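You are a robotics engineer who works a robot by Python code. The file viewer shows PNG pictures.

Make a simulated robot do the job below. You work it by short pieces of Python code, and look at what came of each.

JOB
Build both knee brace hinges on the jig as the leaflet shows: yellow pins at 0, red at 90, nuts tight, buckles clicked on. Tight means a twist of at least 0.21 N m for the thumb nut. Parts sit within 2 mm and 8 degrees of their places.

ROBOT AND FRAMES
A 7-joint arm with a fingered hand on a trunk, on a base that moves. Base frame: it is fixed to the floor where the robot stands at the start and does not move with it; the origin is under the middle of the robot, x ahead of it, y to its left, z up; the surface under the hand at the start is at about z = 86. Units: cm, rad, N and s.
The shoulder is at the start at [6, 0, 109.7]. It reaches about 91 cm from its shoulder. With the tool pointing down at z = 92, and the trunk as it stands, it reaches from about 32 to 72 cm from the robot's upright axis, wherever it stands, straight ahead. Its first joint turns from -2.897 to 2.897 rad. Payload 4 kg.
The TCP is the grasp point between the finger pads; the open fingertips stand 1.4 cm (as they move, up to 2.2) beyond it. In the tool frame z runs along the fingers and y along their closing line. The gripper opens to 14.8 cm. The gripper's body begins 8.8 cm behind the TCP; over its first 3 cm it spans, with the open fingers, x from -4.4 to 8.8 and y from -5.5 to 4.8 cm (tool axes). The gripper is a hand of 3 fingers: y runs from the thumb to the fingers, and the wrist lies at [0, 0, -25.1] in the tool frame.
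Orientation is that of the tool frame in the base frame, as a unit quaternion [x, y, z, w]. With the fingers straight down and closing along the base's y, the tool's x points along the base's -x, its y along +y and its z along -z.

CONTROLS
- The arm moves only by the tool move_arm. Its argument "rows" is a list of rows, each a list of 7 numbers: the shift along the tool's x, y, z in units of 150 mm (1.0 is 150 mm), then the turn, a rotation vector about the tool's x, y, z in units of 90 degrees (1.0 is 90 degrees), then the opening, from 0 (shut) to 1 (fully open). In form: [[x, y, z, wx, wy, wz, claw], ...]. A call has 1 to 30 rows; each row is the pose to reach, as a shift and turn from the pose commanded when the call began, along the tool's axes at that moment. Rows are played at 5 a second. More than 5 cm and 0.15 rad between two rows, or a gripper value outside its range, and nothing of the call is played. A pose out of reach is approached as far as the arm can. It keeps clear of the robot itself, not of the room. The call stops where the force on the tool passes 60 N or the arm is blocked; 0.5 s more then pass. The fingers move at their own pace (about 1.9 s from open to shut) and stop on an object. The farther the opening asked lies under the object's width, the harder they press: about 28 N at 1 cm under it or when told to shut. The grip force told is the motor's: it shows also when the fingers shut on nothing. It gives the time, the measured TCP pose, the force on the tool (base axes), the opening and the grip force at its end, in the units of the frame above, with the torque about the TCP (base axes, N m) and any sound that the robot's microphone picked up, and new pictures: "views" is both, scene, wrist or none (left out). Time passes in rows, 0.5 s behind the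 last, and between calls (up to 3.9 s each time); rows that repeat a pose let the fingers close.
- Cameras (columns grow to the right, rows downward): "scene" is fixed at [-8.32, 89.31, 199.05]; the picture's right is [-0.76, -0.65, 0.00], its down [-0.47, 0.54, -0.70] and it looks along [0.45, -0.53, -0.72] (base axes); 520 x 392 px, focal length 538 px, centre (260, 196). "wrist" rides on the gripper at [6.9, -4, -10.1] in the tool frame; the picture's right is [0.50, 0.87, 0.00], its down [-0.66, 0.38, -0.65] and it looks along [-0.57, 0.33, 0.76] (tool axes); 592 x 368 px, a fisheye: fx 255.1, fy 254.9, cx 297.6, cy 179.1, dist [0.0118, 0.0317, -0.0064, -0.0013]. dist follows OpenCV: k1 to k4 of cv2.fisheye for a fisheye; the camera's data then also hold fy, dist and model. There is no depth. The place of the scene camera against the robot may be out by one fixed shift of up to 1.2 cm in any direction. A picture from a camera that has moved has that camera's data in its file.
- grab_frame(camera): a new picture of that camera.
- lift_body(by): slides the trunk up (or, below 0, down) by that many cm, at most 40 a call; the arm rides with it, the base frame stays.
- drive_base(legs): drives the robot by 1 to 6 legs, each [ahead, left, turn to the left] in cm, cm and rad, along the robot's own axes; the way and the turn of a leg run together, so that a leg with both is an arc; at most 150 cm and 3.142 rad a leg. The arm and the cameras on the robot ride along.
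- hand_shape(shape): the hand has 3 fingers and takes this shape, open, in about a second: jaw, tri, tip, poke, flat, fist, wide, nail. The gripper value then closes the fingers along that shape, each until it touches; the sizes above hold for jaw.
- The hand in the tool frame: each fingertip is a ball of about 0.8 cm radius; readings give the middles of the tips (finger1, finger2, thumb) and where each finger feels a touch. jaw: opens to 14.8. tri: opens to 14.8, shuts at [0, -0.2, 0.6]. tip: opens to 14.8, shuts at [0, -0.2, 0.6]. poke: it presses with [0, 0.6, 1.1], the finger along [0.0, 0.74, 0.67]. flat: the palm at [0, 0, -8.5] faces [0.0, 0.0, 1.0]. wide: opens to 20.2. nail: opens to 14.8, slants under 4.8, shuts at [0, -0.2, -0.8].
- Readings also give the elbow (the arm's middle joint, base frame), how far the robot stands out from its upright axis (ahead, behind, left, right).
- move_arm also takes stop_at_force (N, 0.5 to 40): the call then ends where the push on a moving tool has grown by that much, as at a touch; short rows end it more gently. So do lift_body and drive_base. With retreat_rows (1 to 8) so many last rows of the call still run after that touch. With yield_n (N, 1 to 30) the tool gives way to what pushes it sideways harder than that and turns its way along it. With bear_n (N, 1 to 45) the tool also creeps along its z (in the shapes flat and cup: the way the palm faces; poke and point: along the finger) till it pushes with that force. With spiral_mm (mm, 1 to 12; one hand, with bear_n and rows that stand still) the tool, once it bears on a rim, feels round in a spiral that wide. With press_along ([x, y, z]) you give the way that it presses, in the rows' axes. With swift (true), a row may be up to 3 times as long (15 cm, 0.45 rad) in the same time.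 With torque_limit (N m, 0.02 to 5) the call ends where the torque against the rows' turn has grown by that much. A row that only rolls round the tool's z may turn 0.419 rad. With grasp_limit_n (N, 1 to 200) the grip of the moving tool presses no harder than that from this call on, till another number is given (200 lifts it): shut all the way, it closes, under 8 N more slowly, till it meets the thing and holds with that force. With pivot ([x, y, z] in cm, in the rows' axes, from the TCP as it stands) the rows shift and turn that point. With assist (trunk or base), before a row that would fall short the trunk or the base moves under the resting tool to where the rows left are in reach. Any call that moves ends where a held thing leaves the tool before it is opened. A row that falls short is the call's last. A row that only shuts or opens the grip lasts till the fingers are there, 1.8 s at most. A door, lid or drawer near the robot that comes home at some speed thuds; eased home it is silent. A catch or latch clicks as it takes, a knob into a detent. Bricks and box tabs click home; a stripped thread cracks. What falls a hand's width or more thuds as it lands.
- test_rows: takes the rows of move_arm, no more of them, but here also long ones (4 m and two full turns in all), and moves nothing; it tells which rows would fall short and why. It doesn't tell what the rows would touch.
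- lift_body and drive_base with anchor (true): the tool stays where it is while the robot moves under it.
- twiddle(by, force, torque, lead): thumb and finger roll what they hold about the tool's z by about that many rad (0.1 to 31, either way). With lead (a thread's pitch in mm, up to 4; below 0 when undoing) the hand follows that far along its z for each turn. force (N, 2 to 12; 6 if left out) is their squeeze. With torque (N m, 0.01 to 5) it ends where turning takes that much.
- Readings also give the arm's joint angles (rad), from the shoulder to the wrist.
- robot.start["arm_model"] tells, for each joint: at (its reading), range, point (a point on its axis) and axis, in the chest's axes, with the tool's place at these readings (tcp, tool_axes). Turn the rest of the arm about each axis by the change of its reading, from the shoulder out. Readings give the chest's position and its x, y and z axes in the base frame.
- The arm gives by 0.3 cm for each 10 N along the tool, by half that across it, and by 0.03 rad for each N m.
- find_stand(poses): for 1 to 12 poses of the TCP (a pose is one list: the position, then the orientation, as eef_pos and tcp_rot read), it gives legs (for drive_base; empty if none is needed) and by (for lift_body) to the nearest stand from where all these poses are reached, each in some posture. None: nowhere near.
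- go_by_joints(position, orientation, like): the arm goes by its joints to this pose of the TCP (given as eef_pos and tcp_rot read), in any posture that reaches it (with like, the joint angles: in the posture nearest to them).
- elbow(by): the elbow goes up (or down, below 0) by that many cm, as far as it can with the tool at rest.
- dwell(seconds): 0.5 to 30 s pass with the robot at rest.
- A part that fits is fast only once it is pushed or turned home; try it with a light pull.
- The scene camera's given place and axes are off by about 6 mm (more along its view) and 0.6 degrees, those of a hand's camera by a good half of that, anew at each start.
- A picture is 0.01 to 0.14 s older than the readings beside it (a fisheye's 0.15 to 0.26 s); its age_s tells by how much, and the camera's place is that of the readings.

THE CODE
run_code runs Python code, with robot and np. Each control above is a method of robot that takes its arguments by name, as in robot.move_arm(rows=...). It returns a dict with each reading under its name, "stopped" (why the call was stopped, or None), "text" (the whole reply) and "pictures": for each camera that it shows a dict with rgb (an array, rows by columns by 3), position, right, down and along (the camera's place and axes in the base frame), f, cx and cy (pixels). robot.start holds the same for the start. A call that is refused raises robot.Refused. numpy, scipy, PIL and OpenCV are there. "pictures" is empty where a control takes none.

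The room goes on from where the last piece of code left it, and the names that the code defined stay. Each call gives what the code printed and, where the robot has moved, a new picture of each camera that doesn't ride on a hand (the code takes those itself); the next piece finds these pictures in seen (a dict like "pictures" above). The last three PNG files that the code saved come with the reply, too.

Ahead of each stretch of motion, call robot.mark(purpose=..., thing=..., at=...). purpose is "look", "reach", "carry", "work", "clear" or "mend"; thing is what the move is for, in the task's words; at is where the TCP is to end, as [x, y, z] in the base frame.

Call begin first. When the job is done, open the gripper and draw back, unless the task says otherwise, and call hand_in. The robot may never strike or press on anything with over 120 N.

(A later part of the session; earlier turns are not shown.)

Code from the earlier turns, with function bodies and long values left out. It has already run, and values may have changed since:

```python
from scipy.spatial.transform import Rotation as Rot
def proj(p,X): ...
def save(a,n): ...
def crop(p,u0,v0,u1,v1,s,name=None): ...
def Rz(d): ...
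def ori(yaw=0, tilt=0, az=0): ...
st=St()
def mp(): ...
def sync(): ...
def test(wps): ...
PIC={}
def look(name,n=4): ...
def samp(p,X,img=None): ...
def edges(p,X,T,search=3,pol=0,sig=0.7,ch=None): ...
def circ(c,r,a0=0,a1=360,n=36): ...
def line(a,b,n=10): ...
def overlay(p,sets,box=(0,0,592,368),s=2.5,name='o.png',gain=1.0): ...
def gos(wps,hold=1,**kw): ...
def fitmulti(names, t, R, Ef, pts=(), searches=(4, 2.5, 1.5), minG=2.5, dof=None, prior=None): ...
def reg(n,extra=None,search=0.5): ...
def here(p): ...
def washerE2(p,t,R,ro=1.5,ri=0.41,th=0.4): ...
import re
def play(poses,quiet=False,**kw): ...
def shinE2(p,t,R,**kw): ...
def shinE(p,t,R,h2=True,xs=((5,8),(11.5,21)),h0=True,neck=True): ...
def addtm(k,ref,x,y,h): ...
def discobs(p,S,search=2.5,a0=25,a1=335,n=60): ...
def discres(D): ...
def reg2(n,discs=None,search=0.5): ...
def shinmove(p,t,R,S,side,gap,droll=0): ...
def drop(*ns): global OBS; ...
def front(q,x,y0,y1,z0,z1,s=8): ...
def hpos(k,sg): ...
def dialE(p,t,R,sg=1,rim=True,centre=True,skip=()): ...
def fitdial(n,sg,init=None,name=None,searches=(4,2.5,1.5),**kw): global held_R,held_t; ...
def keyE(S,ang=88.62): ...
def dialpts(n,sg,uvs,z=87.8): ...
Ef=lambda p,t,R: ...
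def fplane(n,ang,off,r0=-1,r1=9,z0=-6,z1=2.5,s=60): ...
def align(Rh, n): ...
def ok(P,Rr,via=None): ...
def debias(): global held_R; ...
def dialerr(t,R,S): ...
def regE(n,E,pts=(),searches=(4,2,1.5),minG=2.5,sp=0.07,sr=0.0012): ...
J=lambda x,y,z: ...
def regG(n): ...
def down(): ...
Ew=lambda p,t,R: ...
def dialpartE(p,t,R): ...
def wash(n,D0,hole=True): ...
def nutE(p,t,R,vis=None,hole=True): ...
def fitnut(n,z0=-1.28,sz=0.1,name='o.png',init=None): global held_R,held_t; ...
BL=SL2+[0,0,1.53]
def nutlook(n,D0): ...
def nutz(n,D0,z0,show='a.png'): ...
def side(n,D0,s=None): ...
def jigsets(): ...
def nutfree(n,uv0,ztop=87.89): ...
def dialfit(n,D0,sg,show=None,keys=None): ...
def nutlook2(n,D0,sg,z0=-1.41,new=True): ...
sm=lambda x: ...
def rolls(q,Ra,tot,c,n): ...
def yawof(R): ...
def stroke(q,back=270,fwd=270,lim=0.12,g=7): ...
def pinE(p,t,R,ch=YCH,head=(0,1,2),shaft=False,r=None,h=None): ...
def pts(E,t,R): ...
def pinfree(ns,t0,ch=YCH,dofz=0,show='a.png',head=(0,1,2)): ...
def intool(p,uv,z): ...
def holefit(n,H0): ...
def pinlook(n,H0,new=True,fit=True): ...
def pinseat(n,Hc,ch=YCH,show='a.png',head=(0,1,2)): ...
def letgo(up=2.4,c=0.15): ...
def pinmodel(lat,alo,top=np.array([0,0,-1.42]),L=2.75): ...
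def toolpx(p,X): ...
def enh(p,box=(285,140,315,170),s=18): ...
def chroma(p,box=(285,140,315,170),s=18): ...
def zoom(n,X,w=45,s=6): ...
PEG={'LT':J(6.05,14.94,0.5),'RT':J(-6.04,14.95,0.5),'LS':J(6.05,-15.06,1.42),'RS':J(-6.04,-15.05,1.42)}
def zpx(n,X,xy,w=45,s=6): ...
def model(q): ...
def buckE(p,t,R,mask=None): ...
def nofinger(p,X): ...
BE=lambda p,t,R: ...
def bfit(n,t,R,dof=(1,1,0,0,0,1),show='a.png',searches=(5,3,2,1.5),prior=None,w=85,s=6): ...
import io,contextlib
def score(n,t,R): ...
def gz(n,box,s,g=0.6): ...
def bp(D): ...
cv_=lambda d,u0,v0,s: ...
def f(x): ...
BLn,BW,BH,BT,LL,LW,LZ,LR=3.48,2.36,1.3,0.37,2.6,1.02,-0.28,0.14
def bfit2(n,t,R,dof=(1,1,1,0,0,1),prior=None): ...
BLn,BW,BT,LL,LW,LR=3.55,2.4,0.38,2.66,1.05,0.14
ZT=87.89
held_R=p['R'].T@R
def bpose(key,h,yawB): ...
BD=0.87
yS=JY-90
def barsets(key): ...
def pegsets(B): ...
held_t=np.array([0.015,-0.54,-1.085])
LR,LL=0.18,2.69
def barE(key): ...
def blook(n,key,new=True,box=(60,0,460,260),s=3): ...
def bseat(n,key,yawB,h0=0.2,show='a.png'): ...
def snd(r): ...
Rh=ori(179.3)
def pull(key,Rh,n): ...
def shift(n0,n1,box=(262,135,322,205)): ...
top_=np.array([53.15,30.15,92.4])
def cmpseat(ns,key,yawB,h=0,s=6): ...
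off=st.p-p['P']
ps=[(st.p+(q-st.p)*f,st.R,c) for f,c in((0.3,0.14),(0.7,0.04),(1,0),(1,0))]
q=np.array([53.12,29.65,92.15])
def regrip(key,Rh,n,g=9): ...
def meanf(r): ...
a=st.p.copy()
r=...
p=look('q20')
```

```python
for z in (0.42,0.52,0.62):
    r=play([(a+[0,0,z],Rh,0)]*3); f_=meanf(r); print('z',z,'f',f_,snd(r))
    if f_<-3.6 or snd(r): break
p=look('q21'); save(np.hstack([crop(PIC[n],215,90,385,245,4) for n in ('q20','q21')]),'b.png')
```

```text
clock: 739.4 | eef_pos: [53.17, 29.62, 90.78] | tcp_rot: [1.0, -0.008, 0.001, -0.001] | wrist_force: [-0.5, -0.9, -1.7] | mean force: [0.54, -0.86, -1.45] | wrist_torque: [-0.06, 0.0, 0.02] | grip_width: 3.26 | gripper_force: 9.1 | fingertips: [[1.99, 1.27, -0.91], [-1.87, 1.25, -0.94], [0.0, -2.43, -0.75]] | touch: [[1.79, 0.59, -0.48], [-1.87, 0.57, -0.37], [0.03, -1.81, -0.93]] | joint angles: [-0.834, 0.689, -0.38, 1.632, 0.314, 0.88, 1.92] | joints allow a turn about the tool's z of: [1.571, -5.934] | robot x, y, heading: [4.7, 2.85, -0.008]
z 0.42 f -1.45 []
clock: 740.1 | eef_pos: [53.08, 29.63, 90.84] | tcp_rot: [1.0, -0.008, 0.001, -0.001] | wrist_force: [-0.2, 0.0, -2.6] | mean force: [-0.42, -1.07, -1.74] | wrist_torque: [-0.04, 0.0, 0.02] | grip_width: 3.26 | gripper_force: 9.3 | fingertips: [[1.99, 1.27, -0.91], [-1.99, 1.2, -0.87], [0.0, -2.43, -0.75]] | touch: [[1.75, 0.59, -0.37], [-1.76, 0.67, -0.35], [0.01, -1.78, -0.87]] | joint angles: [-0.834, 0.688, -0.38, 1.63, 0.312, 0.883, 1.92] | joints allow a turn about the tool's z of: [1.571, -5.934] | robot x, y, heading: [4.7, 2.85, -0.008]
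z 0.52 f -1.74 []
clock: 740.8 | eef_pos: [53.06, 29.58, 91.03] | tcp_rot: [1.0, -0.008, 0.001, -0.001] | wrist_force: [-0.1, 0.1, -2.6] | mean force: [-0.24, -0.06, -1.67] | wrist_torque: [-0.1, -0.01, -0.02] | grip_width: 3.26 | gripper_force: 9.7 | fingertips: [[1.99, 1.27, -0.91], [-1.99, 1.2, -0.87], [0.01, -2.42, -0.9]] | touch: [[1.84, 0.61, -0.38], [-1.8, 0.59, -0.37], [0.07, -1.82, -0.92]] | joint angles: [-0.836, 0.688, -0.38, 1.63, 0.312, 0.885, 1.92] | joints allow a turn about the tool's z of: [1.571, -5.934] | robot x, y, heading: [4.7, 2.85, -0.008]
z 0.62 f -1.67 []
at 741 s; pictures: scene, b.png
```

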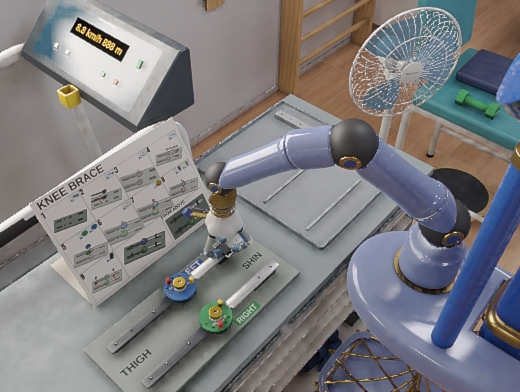

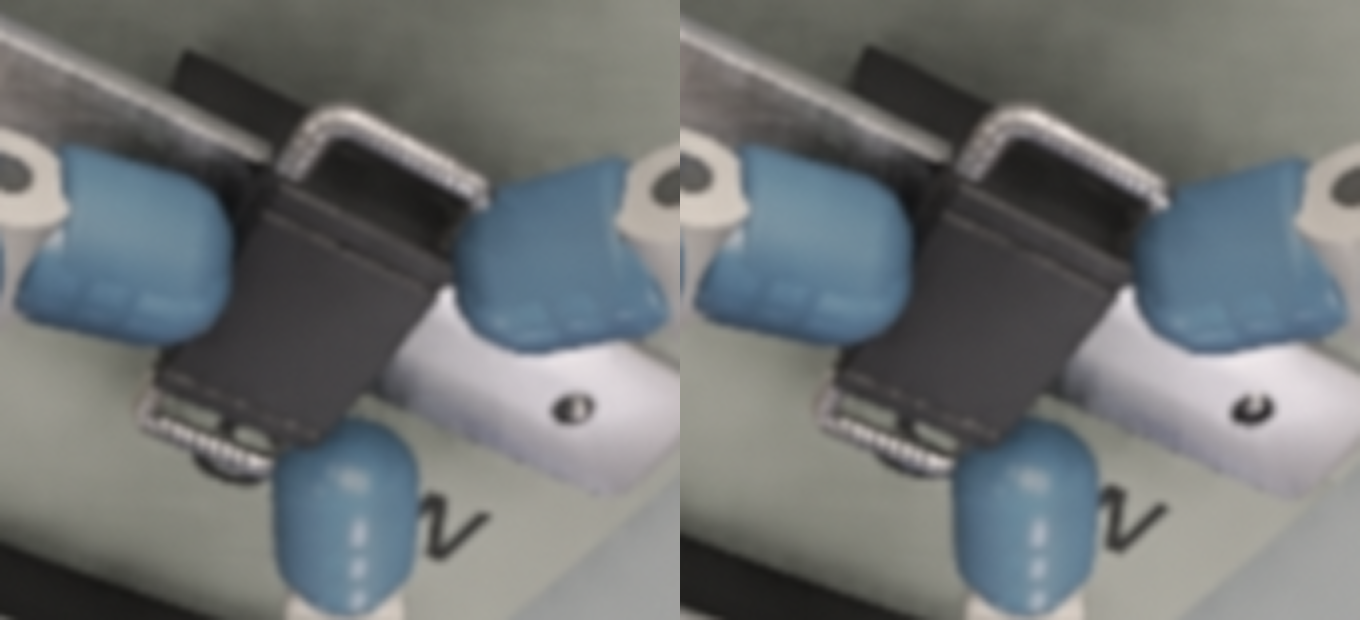

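```python
r=play([(a+[0,0,z],Rh,0) for z in (0.5,0.35,0.2,0.08,0.0,-0.06)],stop_at_force=5); print(snd(r))
p=look('q22'); reg('q22'); print(p['P'])
robot.mark(purpose='clear',thing='first buckle',at=[53.1,29.6,93])
b=st.p.copy()
r=play([(b,Rh,0.25),(b+[0,0,0.05],Rh,0.28),(b+[0,0,0.15],Rh,0.28),(b+[0,0,0.9],Rh,0.29),(b+[0,0,1.8],Rh,0.3),(b+[0,0,2.3],Rh,0.3)]); print(snd(r))
p=look('q23'); reg('q23'); cmpseat(('q13','q23'),'LS',yS)
overlay(p,barsets('LS')+[np.vstack([circ(BL,3.875,n=50)[0],circ(BL+[0,0,1.77],1.53,n=24)[0]])],(0,0,592,368),2.2,'b.png')
```

```text
clock: 742.2 | eef_pos: [53.09, 29.61, 90.39] | tcp_rot: [1.0, -0.008, 0.001, -0.001] | wrist_force: [-0.1, -0.6, 2.9] | wrist_torque: [-0.07, 0.05, 0.01] | grip_width: 3.31 | gripper_force: 8.8 | fingertips: [[1.99, 1.27, -0.91], [-2.02, 1.17, -0.99], [0.01, -2.42, -0.9]] | touch: [[1.84, 0.58, -0.42], [-1.8, 0.6, -0.39], [-0.03, -1.74, -0.9]] | joint angles: [-0.833, 0.696, -0.379, 1.632, 0.316, 0.874, 1.916] | joints allow a turn about the tool's z of: [1.571, -5.934] | robot x, y, heading: [4.7, 2.85, -0.008]
[]
reg q22 0 [-0.072  0.071  0.063] [ 0.101 -0.005  0.105] sd [0.033 0.024 0.113] med 0.42 cmd-act [ 0.155 -0.115 -0.193]
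{'jm3': 0.45, 'jm4': 0.19}
[53.032 29.664 90.422]
clock: 744.4 | eef_pos: [53.06, 29.61, 92.69] | tcp_rot: [1.0, -0.008, 0.001, -0.002] | wrist_force: [0.3, 0.6, 0.1] | wrist_torque: [-0.02, -0.01, -0.03] | grip_width: 4.67 | gripper_force: 0.1 | fingertips: [[2.61, 1.47, -0.83], [-2.51, 1.56, -0.87], [0.04, -3.0, -0.87]] | joint angles: [-0.841, 0.658, -0.391, 1.621, 0.3, 0.922, 1.929] | joints allow a turn about the tool's z of: [1.571, -5.934] | robot x, y, heading: [4.7, 2.85, -0.008]
[]
reg q23 0 [-0.054  0.067 -0.115] [ 0.096 -0.015 -0.289] sd [0.015 0.013 0.025] med 0.3 cmd-act [ 0.221 -0.092  0.011]
{'jN': 0.1, 'jHI': 0.08, 'jm3': 0.14, 'jm4': 0.63, 'js0': 0.13, 'js1': 0.49, 'js2': 0.1}
at 744 s; pictures: scene, a.png, b.png
```

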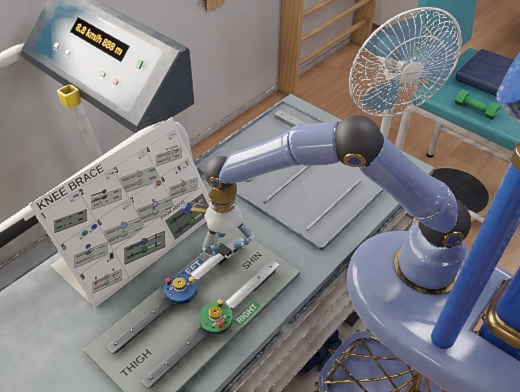

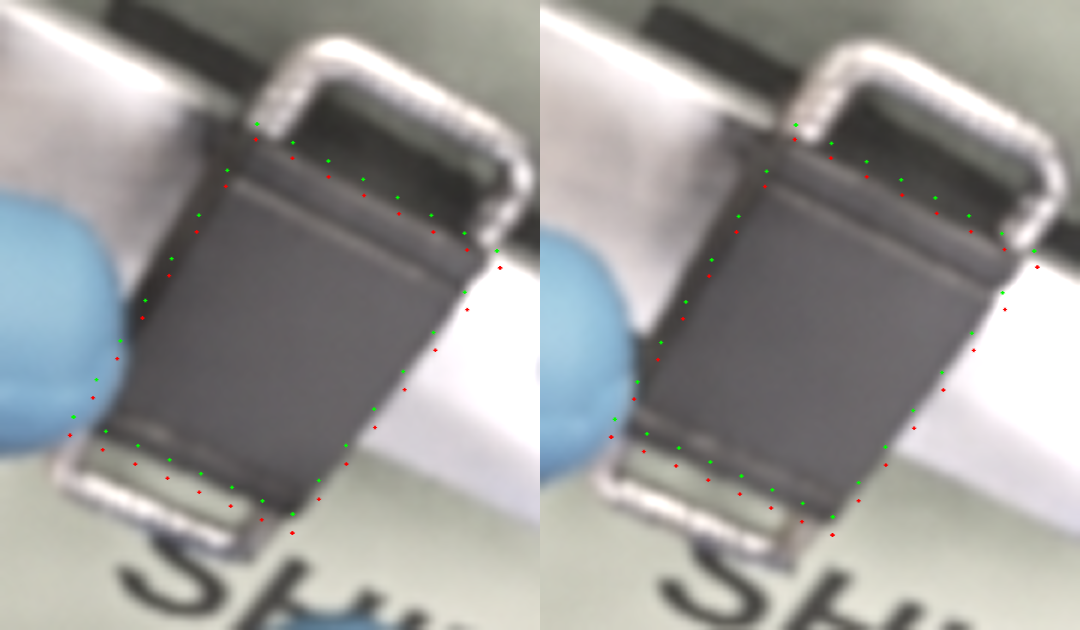

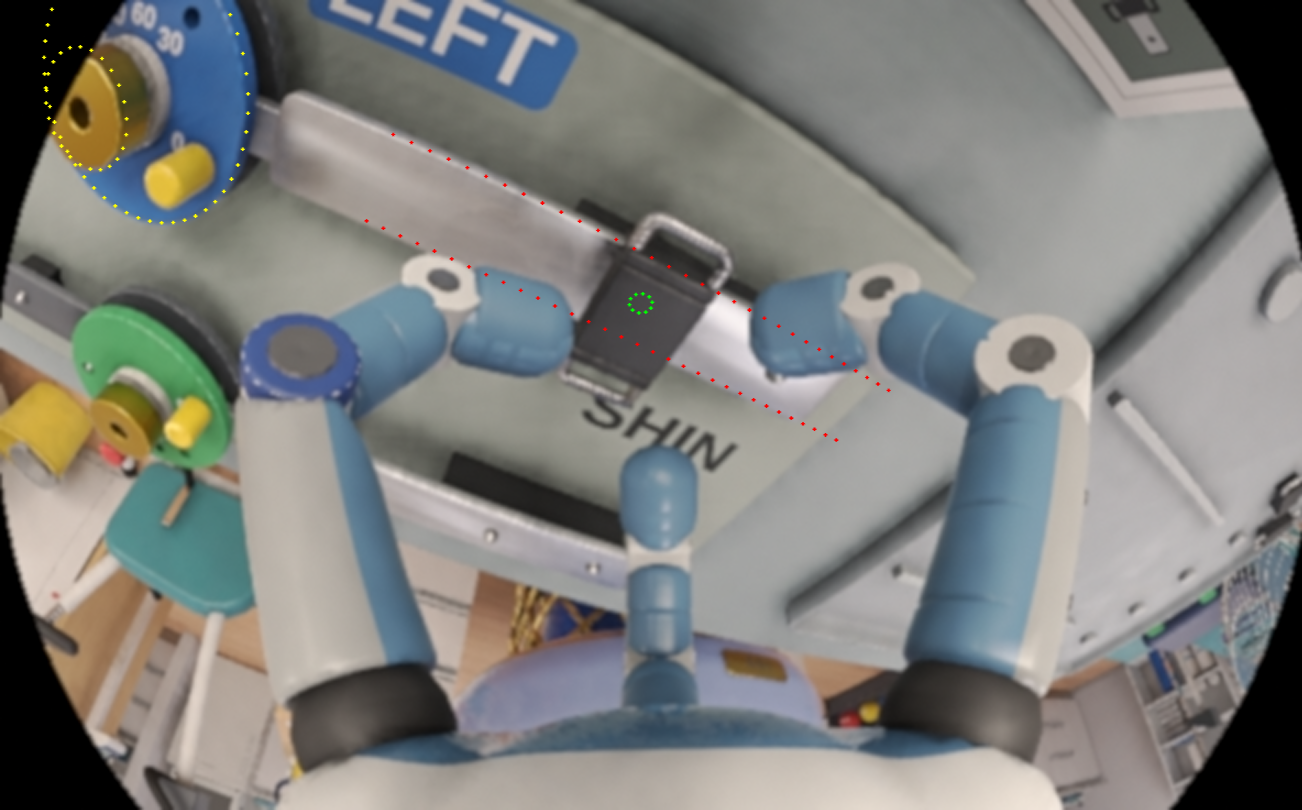

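```python
B2=np.array([71.55,-16.6,ZT])
robot.mark(purpose='reach',thing='second buckle',at=[72.1,-16.6,86.8])
w1=[(st.p+[0.5,-2.5,2.0],ori(-175),0.31,2.5),(np.array([63,5,95.5]),ori(-125),None,4),(np.array([71,-14.5,92.5]),ori(-90.7),None,4),(np.array([72.1,-16.5,89.0]),None,None,2)]
test(w1)
r=gos(w1,hold=1)
p=look('r1'); t,R=bfit2('r1',B2,Rz(89.3),dof=(1,1,0,0,0,1)); print(t-p['P'])
overlay(p,[pts(BE(p,t,R),t,R)],(215,70,385,225),6,'a.png',gain=1.3)
```

```text
17 every row is in reach
fingertips at the last pose, as now bent (base frame): [[73.6, -13.9, 89.8], [73.5, -19.1, 89.9], [69.1, -16.4, 89.9]]
clock: 748.2 | eef_pos: [72.16, -16.45, 88.81] | tcp_rot: [0.711, 0.703, 0.0, -0.001] | wrist_force: [-0.2, 0.3, 0.0] | wrist_torque: [0.0, -0.03, 0.01] | grip_width: 4.78 | gripper_force: 0.1 | fingertips: [[2.74, 1.53, -0.79], [-2.7, 1.66, -0.75], [0.04, -3.0, -0.87]] | joint angles: [0.276, 1.164, -0.079, 0.705, 0.075, 1.276, -0.318] | joints allow a turn about the tool's z of: [3.491, -2.793] | robot x, y, heading: [4.7, 2.85, -0.008]
r1 t [ 71.296 -16.787  87.89 ] ypr [88.896  0.     0.   ] score 0.59
[-0.818 -0.364 -0.885]
at 748 s; pictures: scene, a.png
```

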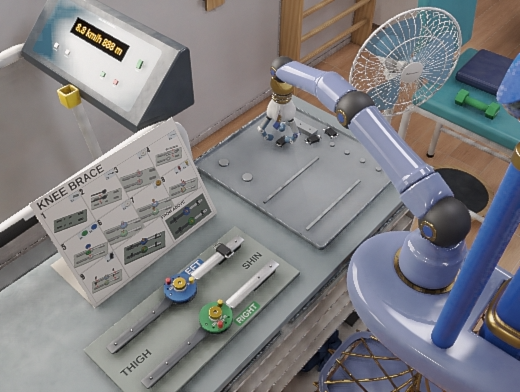

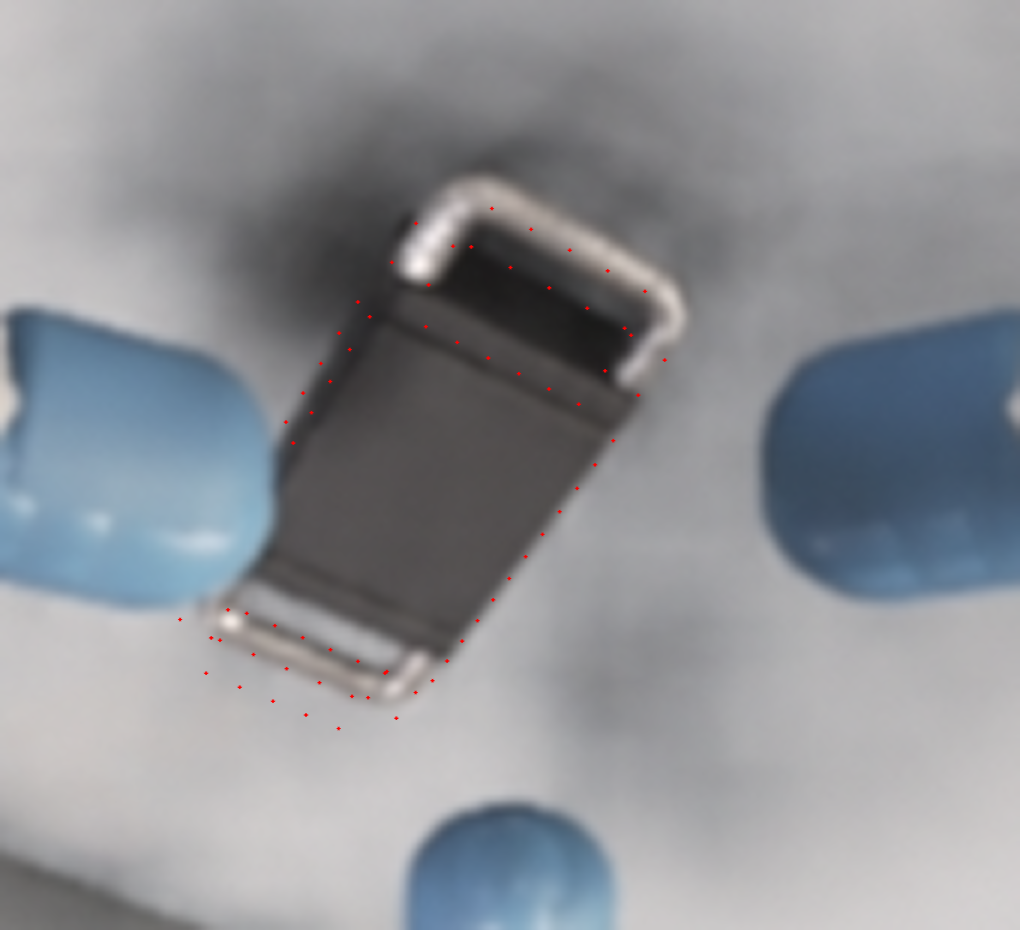

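```python
def bscore(p,t,R):
    res=[]
    for e in BE(p,t,R):
        X=e[0]@R.T+t; uv,nn,w=edges(p,X,e[1]@R.T,1.5,0); res+=list(np.where(w>2.0,np.minimum(np.abs(((proj(p,X)-uv)*nn).sum(1)),1.2),1.2))
    # wires are brighter than the top plate
    W=np.array([(s*LL,y,LZ) for s in(1,-1) for y in np.linspace(-0.7,0.7,7)])@R.T+t; T=np.array([(s*1.58,y,0) for s in(1,-1) for y in np.linspace(-0.7,0.7,7)])@R.T+t
    gw,gt=samp(p,W),samp(p,T); g0=float(np.ravel(samp(p,t[None]))[0])
    return np.mean(res)+0.5*np.mean(np.clip((g0*1.7-gw)/(0.7*g0),0,1))+0.5*np.mean(np.clip(np.abs(gt-g0)/(0.5*g0)-0.3,0,1))
def bfit3(n,t,R,dof=(1,1,0,0,0,1),prior=None,rng=0.45,show='a.png',yaws=(0,)):
    p=PIC[n]; c=[]
    for a_ in yaws:
      R0_=Rz(a_)@R
      for u in np.arange(-rng,rng+0.01,0.15):
        for v in np.arange(-rng,rng+0.01,0.225):
            with contextlib.redirect_stdout(io.StringIO()): t2,R2=fitmulti([n],t+R0_@[u,v,0],R0_,BE,searches=(2.5,1.5),dof=dof,prior=prior)
            c.append((bscore(p,t2,R2),t2,R2))
    c.sort(key=lambda x:x[0]); s,t,R=c[0]
    print(n,'t',t,'ypr',Rot.from_matrix(R).as_euler('ZYX',degrees=True),'score %.2f'%s,'in tool',p['R'].T@(t-p['P']))
    uv=proj(p,t).astype(int)
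    if show: overlay(p,[pts(BE(p,t,R),t,R)],(max(0,uv[0]-80),max(0,uv[1]-80),uv[0]+80,uv[1]+75),6,show,gain=1.3)
    return t,R
LR,LL=0.16,2.66
t,R=bfit3('r1',np.array([71.3,-16.5,ZT]),Rz(89.3))
```

```text
r1 t [ 71.309 -16.41   87.89 ] ypr [89.475  0.     0.   ] score 0.64 in tool [ 0.004 -0.804  0.886]
at 748 s; pictures: a.png
```

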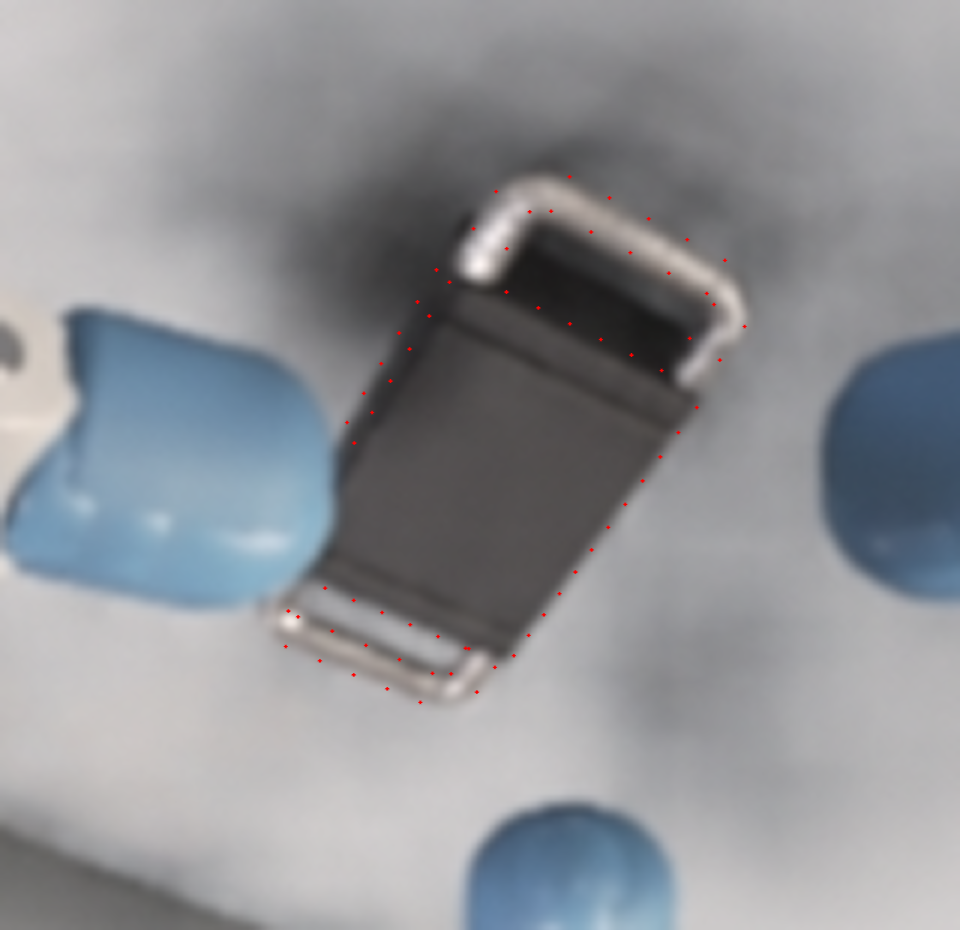

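```python
def grab_b(n,t,R,n2):
    p=PIC[n]; off=st.p-p['P']; yb=Rot.from_matrix(R).as_euler('ZYX',degrees=True)[0]
    Rh=ori(yb-180); tg=t-Rh@np.array([0,-0.58,0])+off; tg[2]=86.8+off[2]*0.7
    r=gos([(tg+[0,0,1.3],Rh,None),(tg,None,0.29)],v=0.7,smooth=0.35,hold=0,stop_at_force=2.5)
    p=look(n2); return bfit3(n2,t,R,rng=0.3)
t,R=grab_b('r1',t,R,'r2'); print(PIC['r2']['P'])
```

```text
clock: 749.6 | eef_pos: [71.91, -16.42, 86.84] | tcp_rot: [0.711, 0.703, 0.0, 0.0] | wrist_force: [-0.1, -0.8, 0.4] | wrist_torque: [0.05, 0.01, 0.02] | grip_width: 4.17 | gripper_force: 0.1 | fingertips: [[2.48, 1.5, -0.8], [-2.49, 1.53, -0.81], [0.01, -3.02, -0.8]] | joint angles: [0.276, 1.173, -0.077, 0.749, 0.077, 1.22, -0.319] | joints allow a turn about the tool's z of: [3.491, -2.967] | robot x, y, heading: [4.7, 2.85, -0.008]
r2 t [ 71.334 -16.583  87.89 ] ypr [89.489  0.     0.   ] score 0.61 in tool [-0.17  -0.545 -1.013]
[ 71.881 -16.419  86.877]
at 750 s; pictures: scene, a.png
```

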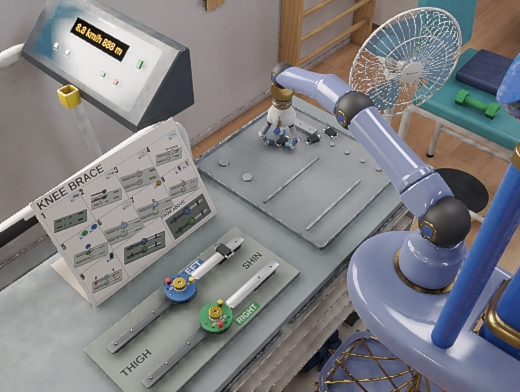

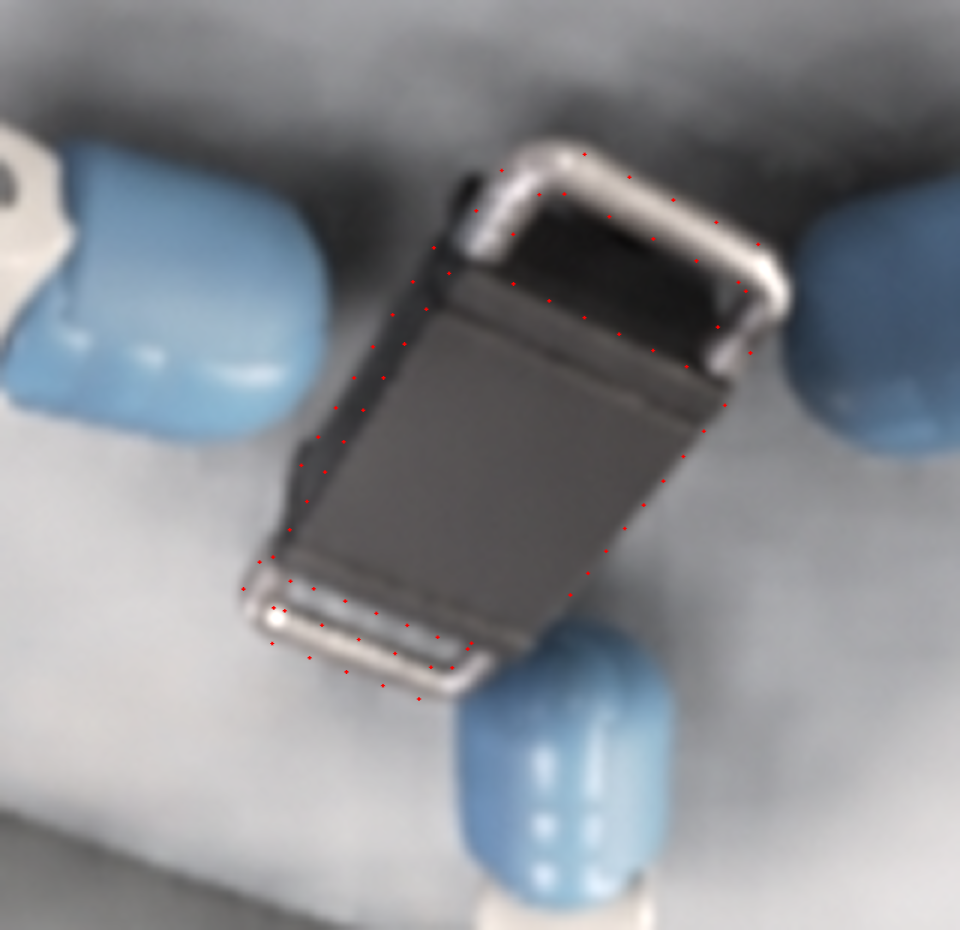

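```python
def close_b(n,t,R,dq):
    global held_t,held_R
    q=st.p+dq; r=play([(q,st.R,0.25)]+[(q,st.R,0)]*8,grasp_limit_n=7)
    p=look(n); t,R=bfit3(n,t,R,rng=0.3,show='b.png'); held_t=p['R'].T@(t-p['P']); held_R=p['R'].T@R; return r
r=close_b('r3',t,R,np.array([0,-0.1,-0.05]))
ok_=r['grip_width']>2.7
if ok_:
    robot.mark(purpose='carry',thing='second buckle',at=[float(x) for x in PEG['RS']])
    a=st.p.copy(); tg,Rh=bpose('RS',5.7,yS)
    w1=[(a+[0,0,1.6],None,None,0.7),(a+[-1.5,2,6],None,None,2),(np.array([46,20,96.8]),Rh,None,4),(tg,Rh,None,2.5)]
    test(w1+[bpose('RS',0,yS)+(None,)])
    r=gos(w1,hold=1)
    p=look('r4'); reg('r4')
    overlay(p,[barsets('RS')[0],pegsets(PEG['RS']),pts(BE(p,p['P']+p['R']@held_t,p['R']@held_R),p['P']+p['R']@held_t,p['R']@held_R)],(235,80,355,215),8,'a.png',gain=1.1)
```

```text
clock: 752.0 | eef_pos: [71.86, -16.47, 86.84] | tcp_rot: [0.711, 0.703, 0.001, 0.001] | wrist_force: [0.9, -0.2, 1.0] | mean force: [0.09, 0.05, 0.97] | wrist_torque: [-0.01, -0.04, -0.04] | grip_width: 3.02 | gripper_force: 6.8 | fingertips: [[1.76, 1.13, -0.9], [-1.78, 1.12, -0.91], [-0.02, -2.51, -0.9]] | touch: [[1.6, 0.52, -0.47], [-1.73, 0.51, -0.46], [0.05, -1.87, -0.83]] | joint angles: [0.276, 1.171, -0.077, 0.752, 0.077, 1.218, -0.321] | joints allow a turn about the tool's z of: [3.491, -2.967] | robot x, y, heading: [4.7, 2.85, -0.008]
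r3 t [ 71.188 -16.578  87.89 ] ypr [87.849  0.     0.   ] score 0.56 in tool [-0.134 -0.663 -0.998]
24 every row is in reach
fingertips at the last pose, as now bent (base frame): [[43.0, 28.7, 91.2], [39.4, 28.7, 91.2], [41.1, 32.3, 91.1]]
clock: 757.1 | eef_pos: [41.09, 29.77, 95.98] | tcp_rot: [1.0, 0.002, -0.001, 0.0] | wrist_force: [0.9, 0.6, -0.2] | wrist_torque: [-0.01, 0.03, 0.02] | grip_width: 3.01 | gripper_force: 7.0 | fingertips: [[1.76, 1.13, -0.9], [-1.78, 1.12, -0.91], [-0.02, -2.51, -0.9]] | touch: [[1.75, 0.47, -0.47], [-1.79, 0.4, -0.6], [-0.08, -1.99, -0.78]] | joint angles: [-0.965, 0.349, -0.281, 1.986, 0.133, 0.824, 2.178] | joints allow a turn about the tool's z of: [1.571, -6.283] | robot x, y, heading: [4.7, 2.85, -0.008]
reg r4 0 [-0.068  0.094 -0.05 ] [-0.149 -0.044 -0.974] sd [0.012 0.013 0.019] med 0.25 cmd-act [ 0.265 -0.076  0.014]
{'jS': 0.1, 'jN': 0.1, 'jHI': 0.12, 'jr0': 0.07, 'jr1': 0.28, 'jr2': 0.04, 'jr3': 0.24, 'jr4': 0.1, 'js0': 0.15, 'js1': 0.14, 'js2': 0.11, 'js3': 0.11}
at 757 s; pictures: scene, b.png, a.png
```

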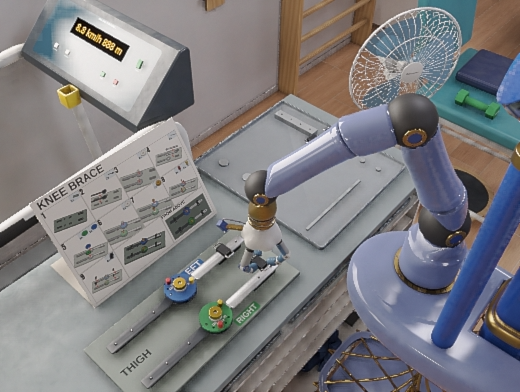

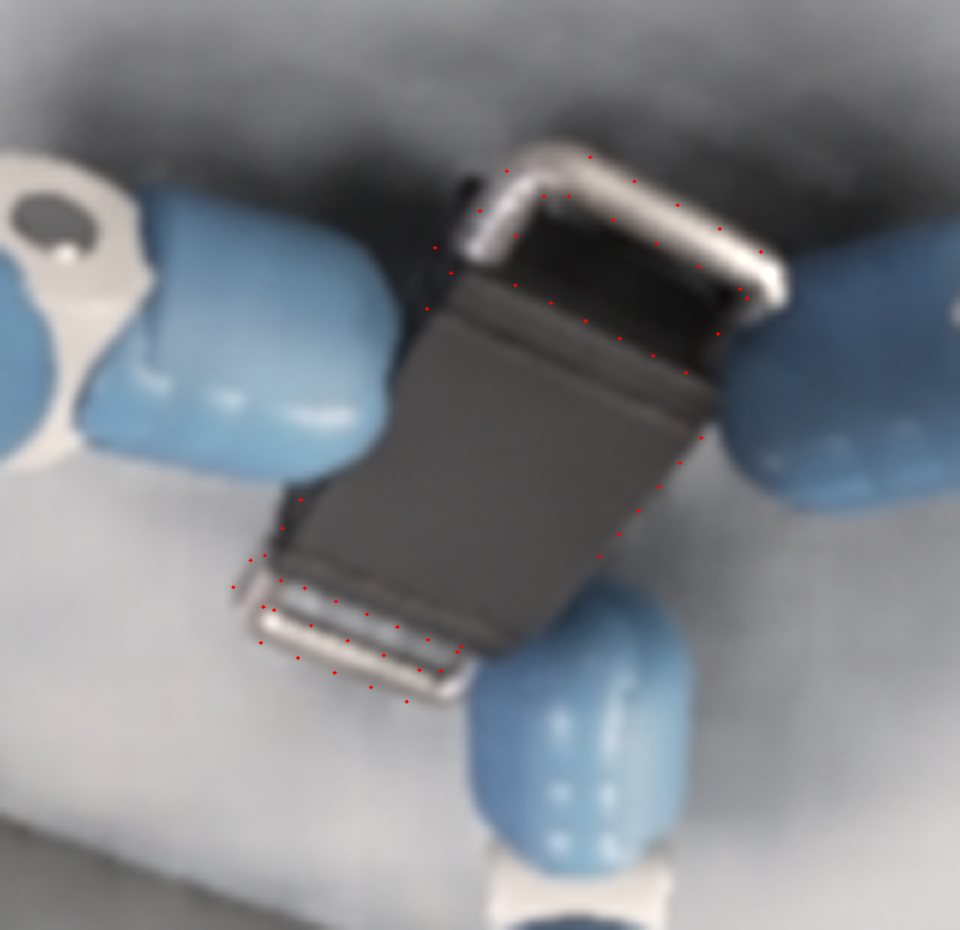

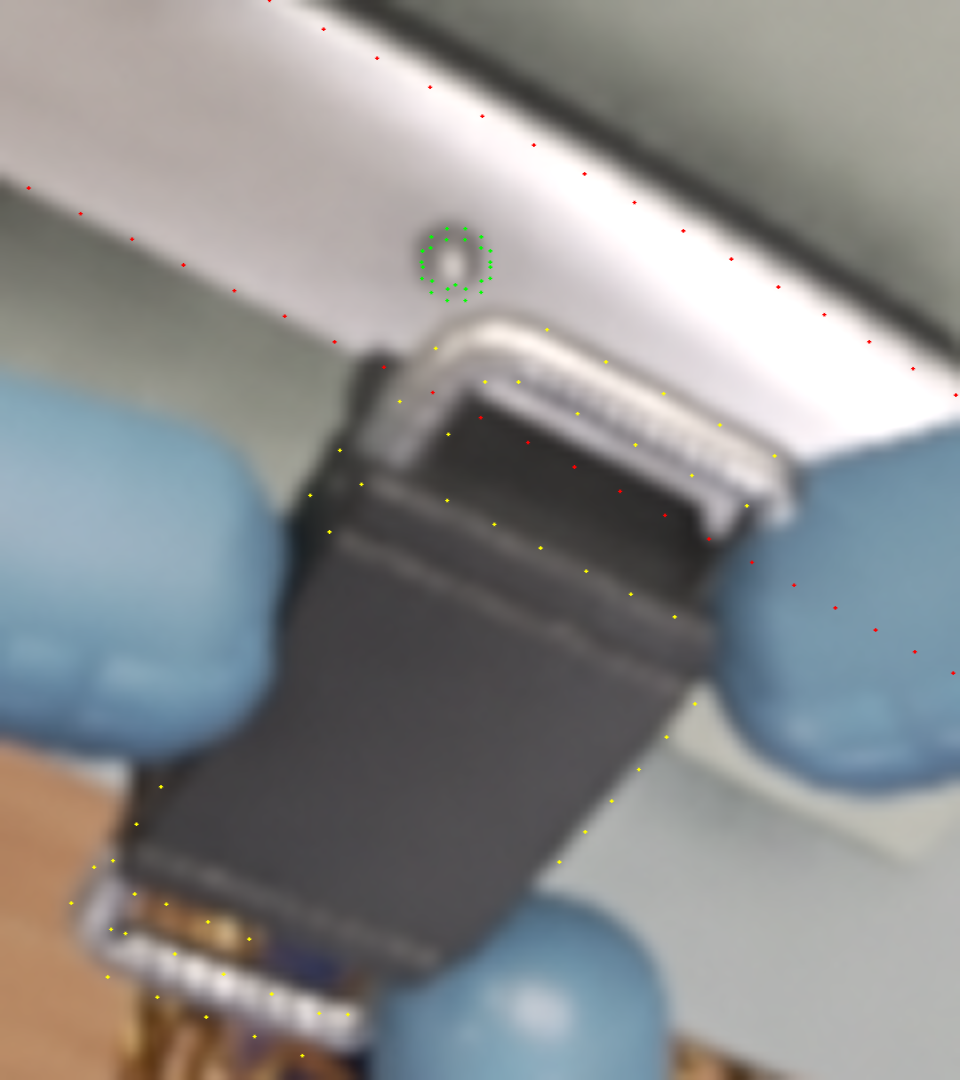

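```python
BD=0.92; held_t[0]=-0.11
PEG['RS']=PEG['RS']+[-0.02,0.04,0]
p=PIC['r4']; off=st.p-p['P']; tg,Rh=bpose('RS',0.8,yS)
r=gos([(tg+off+[0,0,1.5],Rh,None,1.6),(tg+off,None,None,0.7)],hold=1,stop_at_force=2.5)
d,tb=blook('r5','RS')
```

```text
clock: 759.8 | eef_pos: [41.51, 29.79, 91.1] | tcp_rot: [1.0, 0.002, -0.001, 0.0] | wrist_force: [0.4, -0.7, -0.5] | wrist_torque: [0.02, 0.02, 0.01] | grip_width: 3.01 | gripper_force: 7.5 | fingertips: [[1.76, 1.13, -0.9], [-1.78, 1.12, -0.91], [-0.02, -2.51, -0.9]] | touch: [[1.75, 0.47, -0.52], [-1.69, 0.43, -0.61], [0.05, -2.06, -0.63]] | joint angles: [-0.935, 0.449, -0.255, 2.019, 0.176, 0.695, 2.135] | joints allow a turn about the tool's z of: [1.571, -6.283] | robot x, y, heading: [4.7, 2.85, -0.008]
reg r5 0 [-0.097 -0.015  0.021] [-0.049  0.012 -0.177] sd [0.009 0.026 0.046] med 0.18 cmd-act [ 0.207 -0.03   0.016]
{'jS': 0.14, 'jN': 0.07, 'jHI': 0.09, 'js0': 0.22, 'js1': 0.03, 'js2': 0.13, 'js3': 0.05}
fit t [41.036 30.475 90.341] ypr [-1.34  0.    0.  ] med 0.28
move [-0.059  0.049 -0.801] bar dx -0.03604571963411729 yaw buckle [-1.287  0.142  0.159] P [41.241 29.766 91.062]
at 760 s; pictures: scene, a.png
```

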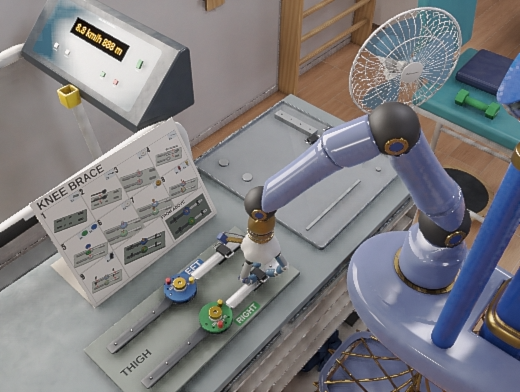

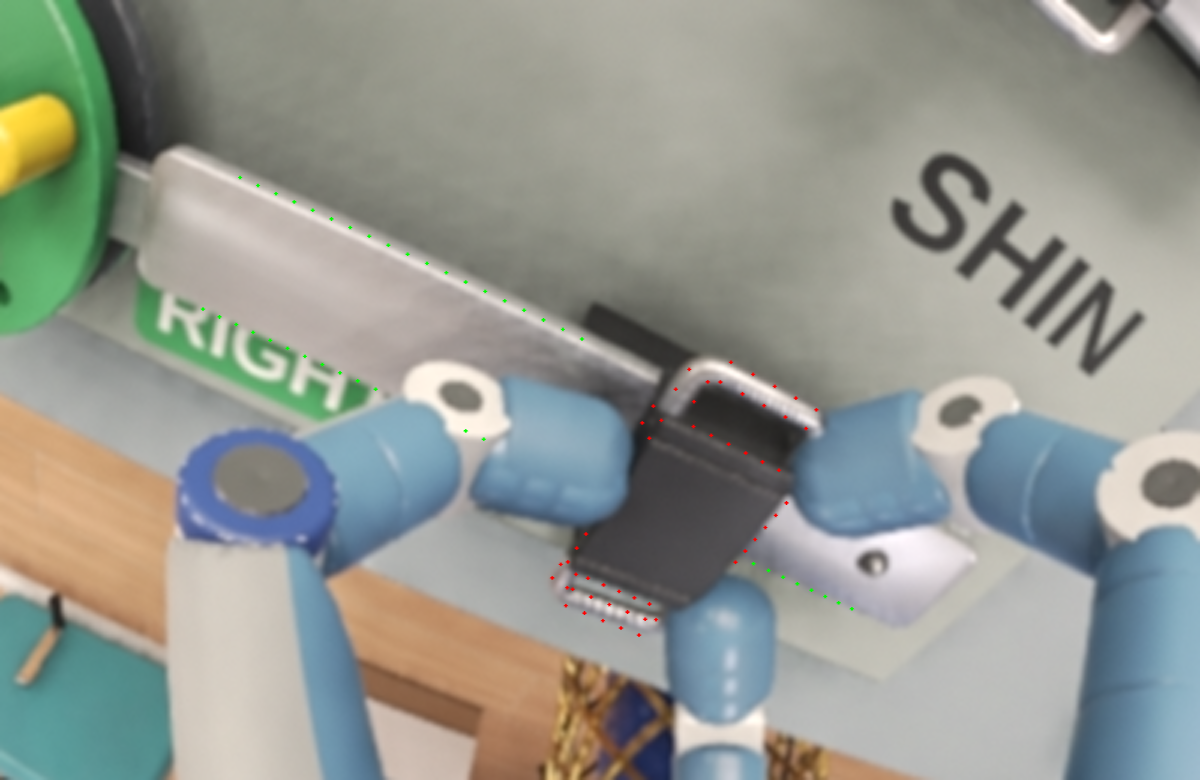

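```python
a=st.p+[-0.1,0.03,0]
r=play([(a+[0,0,-z],st.R,0) for z in (0.1,0.22,0.34,0.45,0.55,0.65,0.75,0.85)],stop_at_force=2.5); print(snd(r))
d,tb=blook('r6','RS',box=(200,70,400,250),s=5)
```

```text
clock: 761.7 | eef_pos: [41.14, 29.9, 90.76] | tcp_rot: [1.0, 0.002, -0.001, 0.0] | wrist_force: [-0.4, 0.2, 1.3] | wrist_torque: [-0.04, 0.02, 0.0] | grip_width: 3.07 | gripper_force: 7.7 | fingertips: [[1.76, 1.13, -0.9], [-1.79, 1.02, -0.99], [-0.02, -2.51, -0.9]] | touch: [[1.68, 0.33, -0.5], [-1.65, 0.35, -0.61], [-0.01, -2.02, -0.81]] | joint angles: [-0.935, 0.457, -0.253, 2.019, 0.182, 0.686, 2.133] | joints allow a turn about the tool's z of: [1.571, -6.283] | robot x, y, heading: [4.7, 2.85, -0.008] | stopped in row 7: the force on the tool changed by as much as was asked; the commanded pose now lies on the row's line, as far along as the tool got
[]
reg r6 0 [-0.04   0.06  -0.041] [ 0.066  0.064 -0.001] sd [0.009 0.029 0.05 ] med 0.23 cmd-act [ 0.181 -0.154  0.093]
{'jS': 0.13, 'jN': 0.12, 'jHI': 0.04, 'js0': 0.03, 'js1': 0.23, 'js2': 0.17, 'js3': 0.12}
fit t [41.013 30.475 90.341] ypr [-1.35  0.    0.  ] med 0.4
move [ 0.015 -0.104 -0.406] bar dx -0.05876678823126724 yaw buckle [-1.292  0.137  0.215] P [41.167 29.92  90.667]
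at 762 s; pictures: scene, a.png
```

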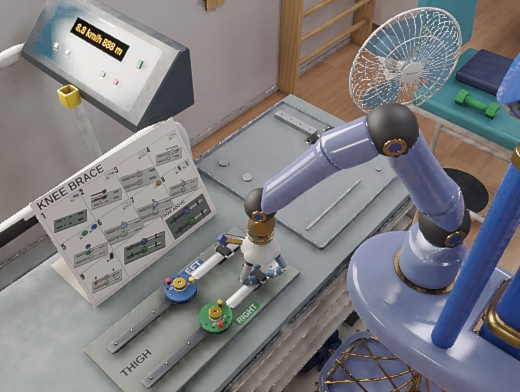

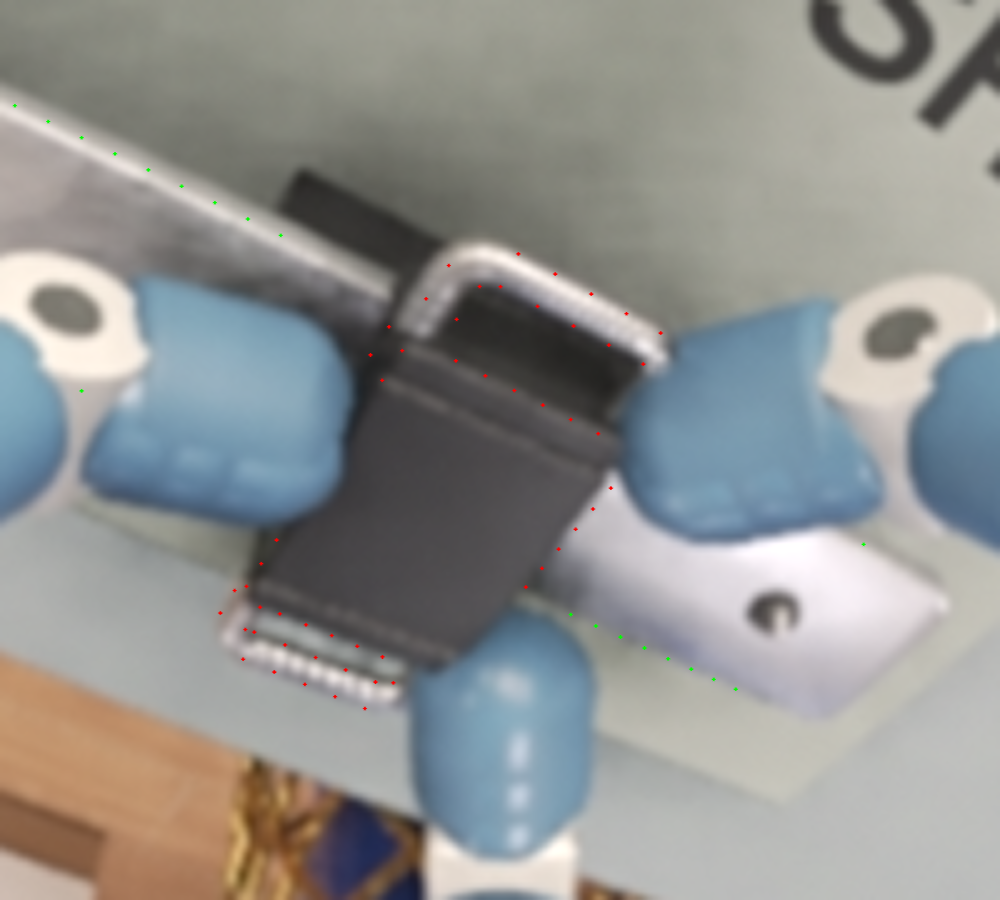

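```python
a=st.p.copy(); a=mp()
r=play([(st.p+np.array([-0.02,-0.14,0])*f,st.R,0) for f in (0,0.25,0.5,0.75,1,1,1)],bear_n=3); print(snd(r))
d,tb=blook('r7','RS',box=(200,70,400,250),s=5)
```

```text
clock: 763.3 | eef_pos: [41.12, 29.71, 90.4] | tcp_rot: [1.0, 0.002, -0.001, 0.0] | wrist_force: [0.9, 0.3, 2.4] | mean force: [0.75, 0.31, 1.3] | wrist_torque: [-0.03, -0.04, -0.01] | grip_width: 3.02 | gripper_force: 7.2 | fingertips: [[1.76, 1.13, -0.9], [-1.73, 1.11, -0.83], [0.03, -2.51, -0.96]] | touch: [[1.7, 0.5, -0.53], [-1.71, 0.49, -0.56], [0.0, -1.93, -0.51]] | joint angles: [-0.932, 0.461, -0.251, 2.028, 0.183, 0.674, 2.129] | joints allow a turn about the tool's z of: [1.571, -6.283] | robot x, y, heading: [4.7, 2.85, -0.008]
[]
reg r7 0 [-0.067  0.045  0.027] [-0.077 -0.005 -0.166] sd [0.009 0.027 0.046] med 0.2 cmd-act [ 0.034 -0.019 -0.008]
{'jS': 0.15, 'jN': 0.08, 'jHI': 0.11, 'js0': 0.26, 'js1': 0.03, 'js2': 0.18, 'js3': 0.14}
fit t [41.034 30.475 90.341] ypr [-1.239  0.     0.   ] med 0.44
move [ 0.096  0.086 -0.147] bar dx -0.03728234066193892 yaw buckle [-1.279  0.135  0.192] P [41.086 29.729 90.408]
at 763 s; pictures: scene, a.png
```

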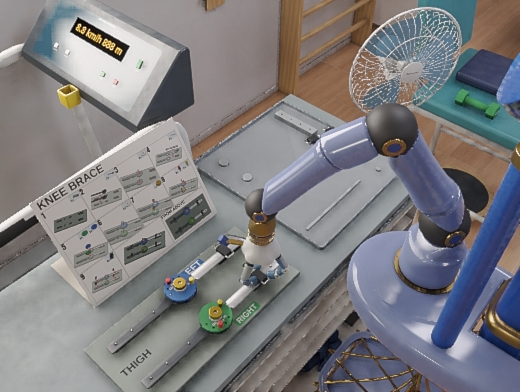

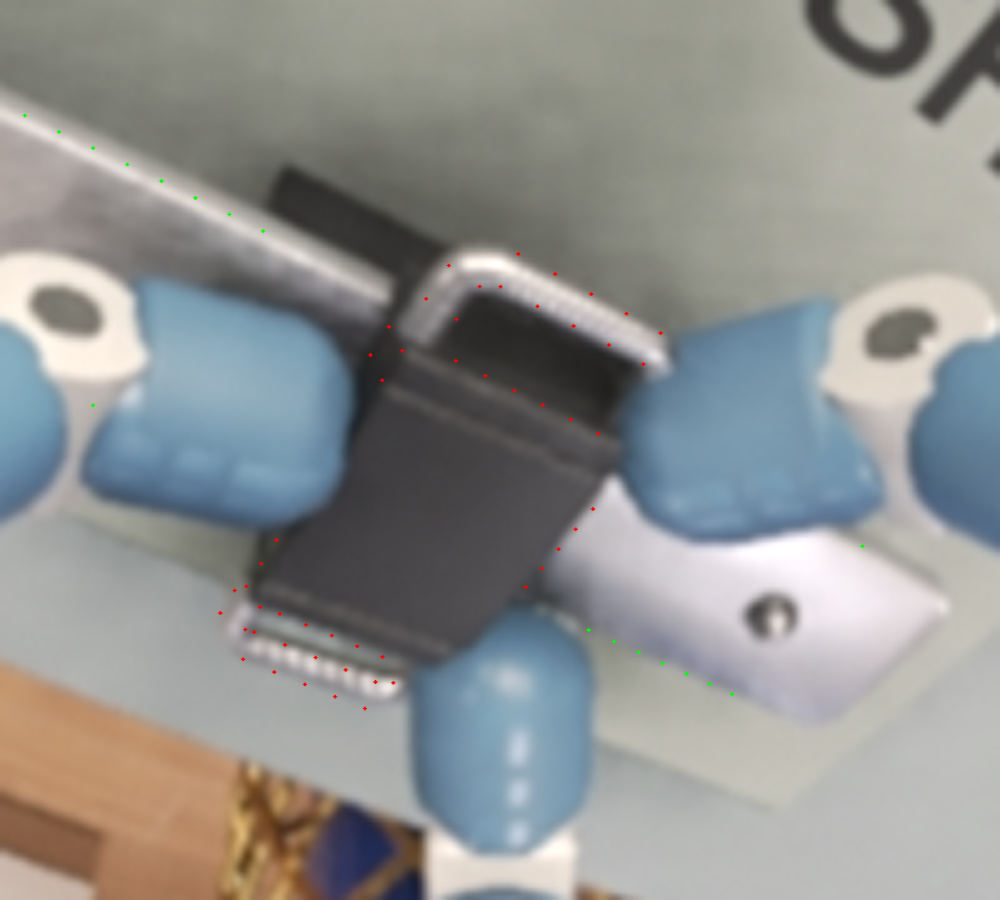

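```python
def release_b(key,n,yawB):
    a=st.p.copy(); Rh=st.R.copy(); top_=PEG[key]+[0,0,2.05]; lat=top_-a; lat[2]=0
    ps=[(a+[0,0,0.05],Rh,0.24),(a+[0,0,0.1],Rh,0.27),(a+[0,0,0.15],Rh,0.27),(a+[0,0,0.8]+0.05*lat,Rh,0.27),(a+[0,0,1.5]+0.3*lat,Rh,0.27),(top_-0.15*lat,Rh,0.26),(top_,Rh,0.25)]
    r=play(ps); print(snd(r)); p=look(n); reg(n); print(p['P']); return p
BD=0.87
p=release_b('RS','r8',yS); cmpseat(('r8',),'RS',yS,s=9)
```

```text
clock: 765.7 | eef_pos: [41.19, 30.32, 92.44] | tcp_rot: [1.0, 0.002, -0.001, 0.0] | wrist_force: [-0.8, 0.5, -0.3] | wrist_torque: [0.0, -0.06, 0.01] | grip_width: 3.73 | gripper_force: 0.0 | fingertips: [[2.34, 1.3, -0.78], [-2.3, 1.31, -0.75], [-0.02, -2.56, -0.79]] | joint angles: [-0.953, 0.429, -0.262, 1.997, 0.166, 0.735, 2.155] | joints allow a turn about the tool's z of: [1.571, -6.283] | robot x, y, heading: [4.7, 2.85, -0.008]
[]
reg r8 0 [-0.051  0.116 -0.026] [-0.075 -0.014 -0.414] sd [0.01  0.015 0.022] med 0.21 cmd-act [-0.095  0.022  0.014]
{'jS': 0.08, 'jN': 0.11, 'jHI': 0.07, 'jr0': 0.19, 'js0': 0.08, 'js1': 0.3, 'js2': 0.15, 'js3': 0.04}
[41.167 30.454 92.376]
at 766 s; pictures: scene, a.png
```

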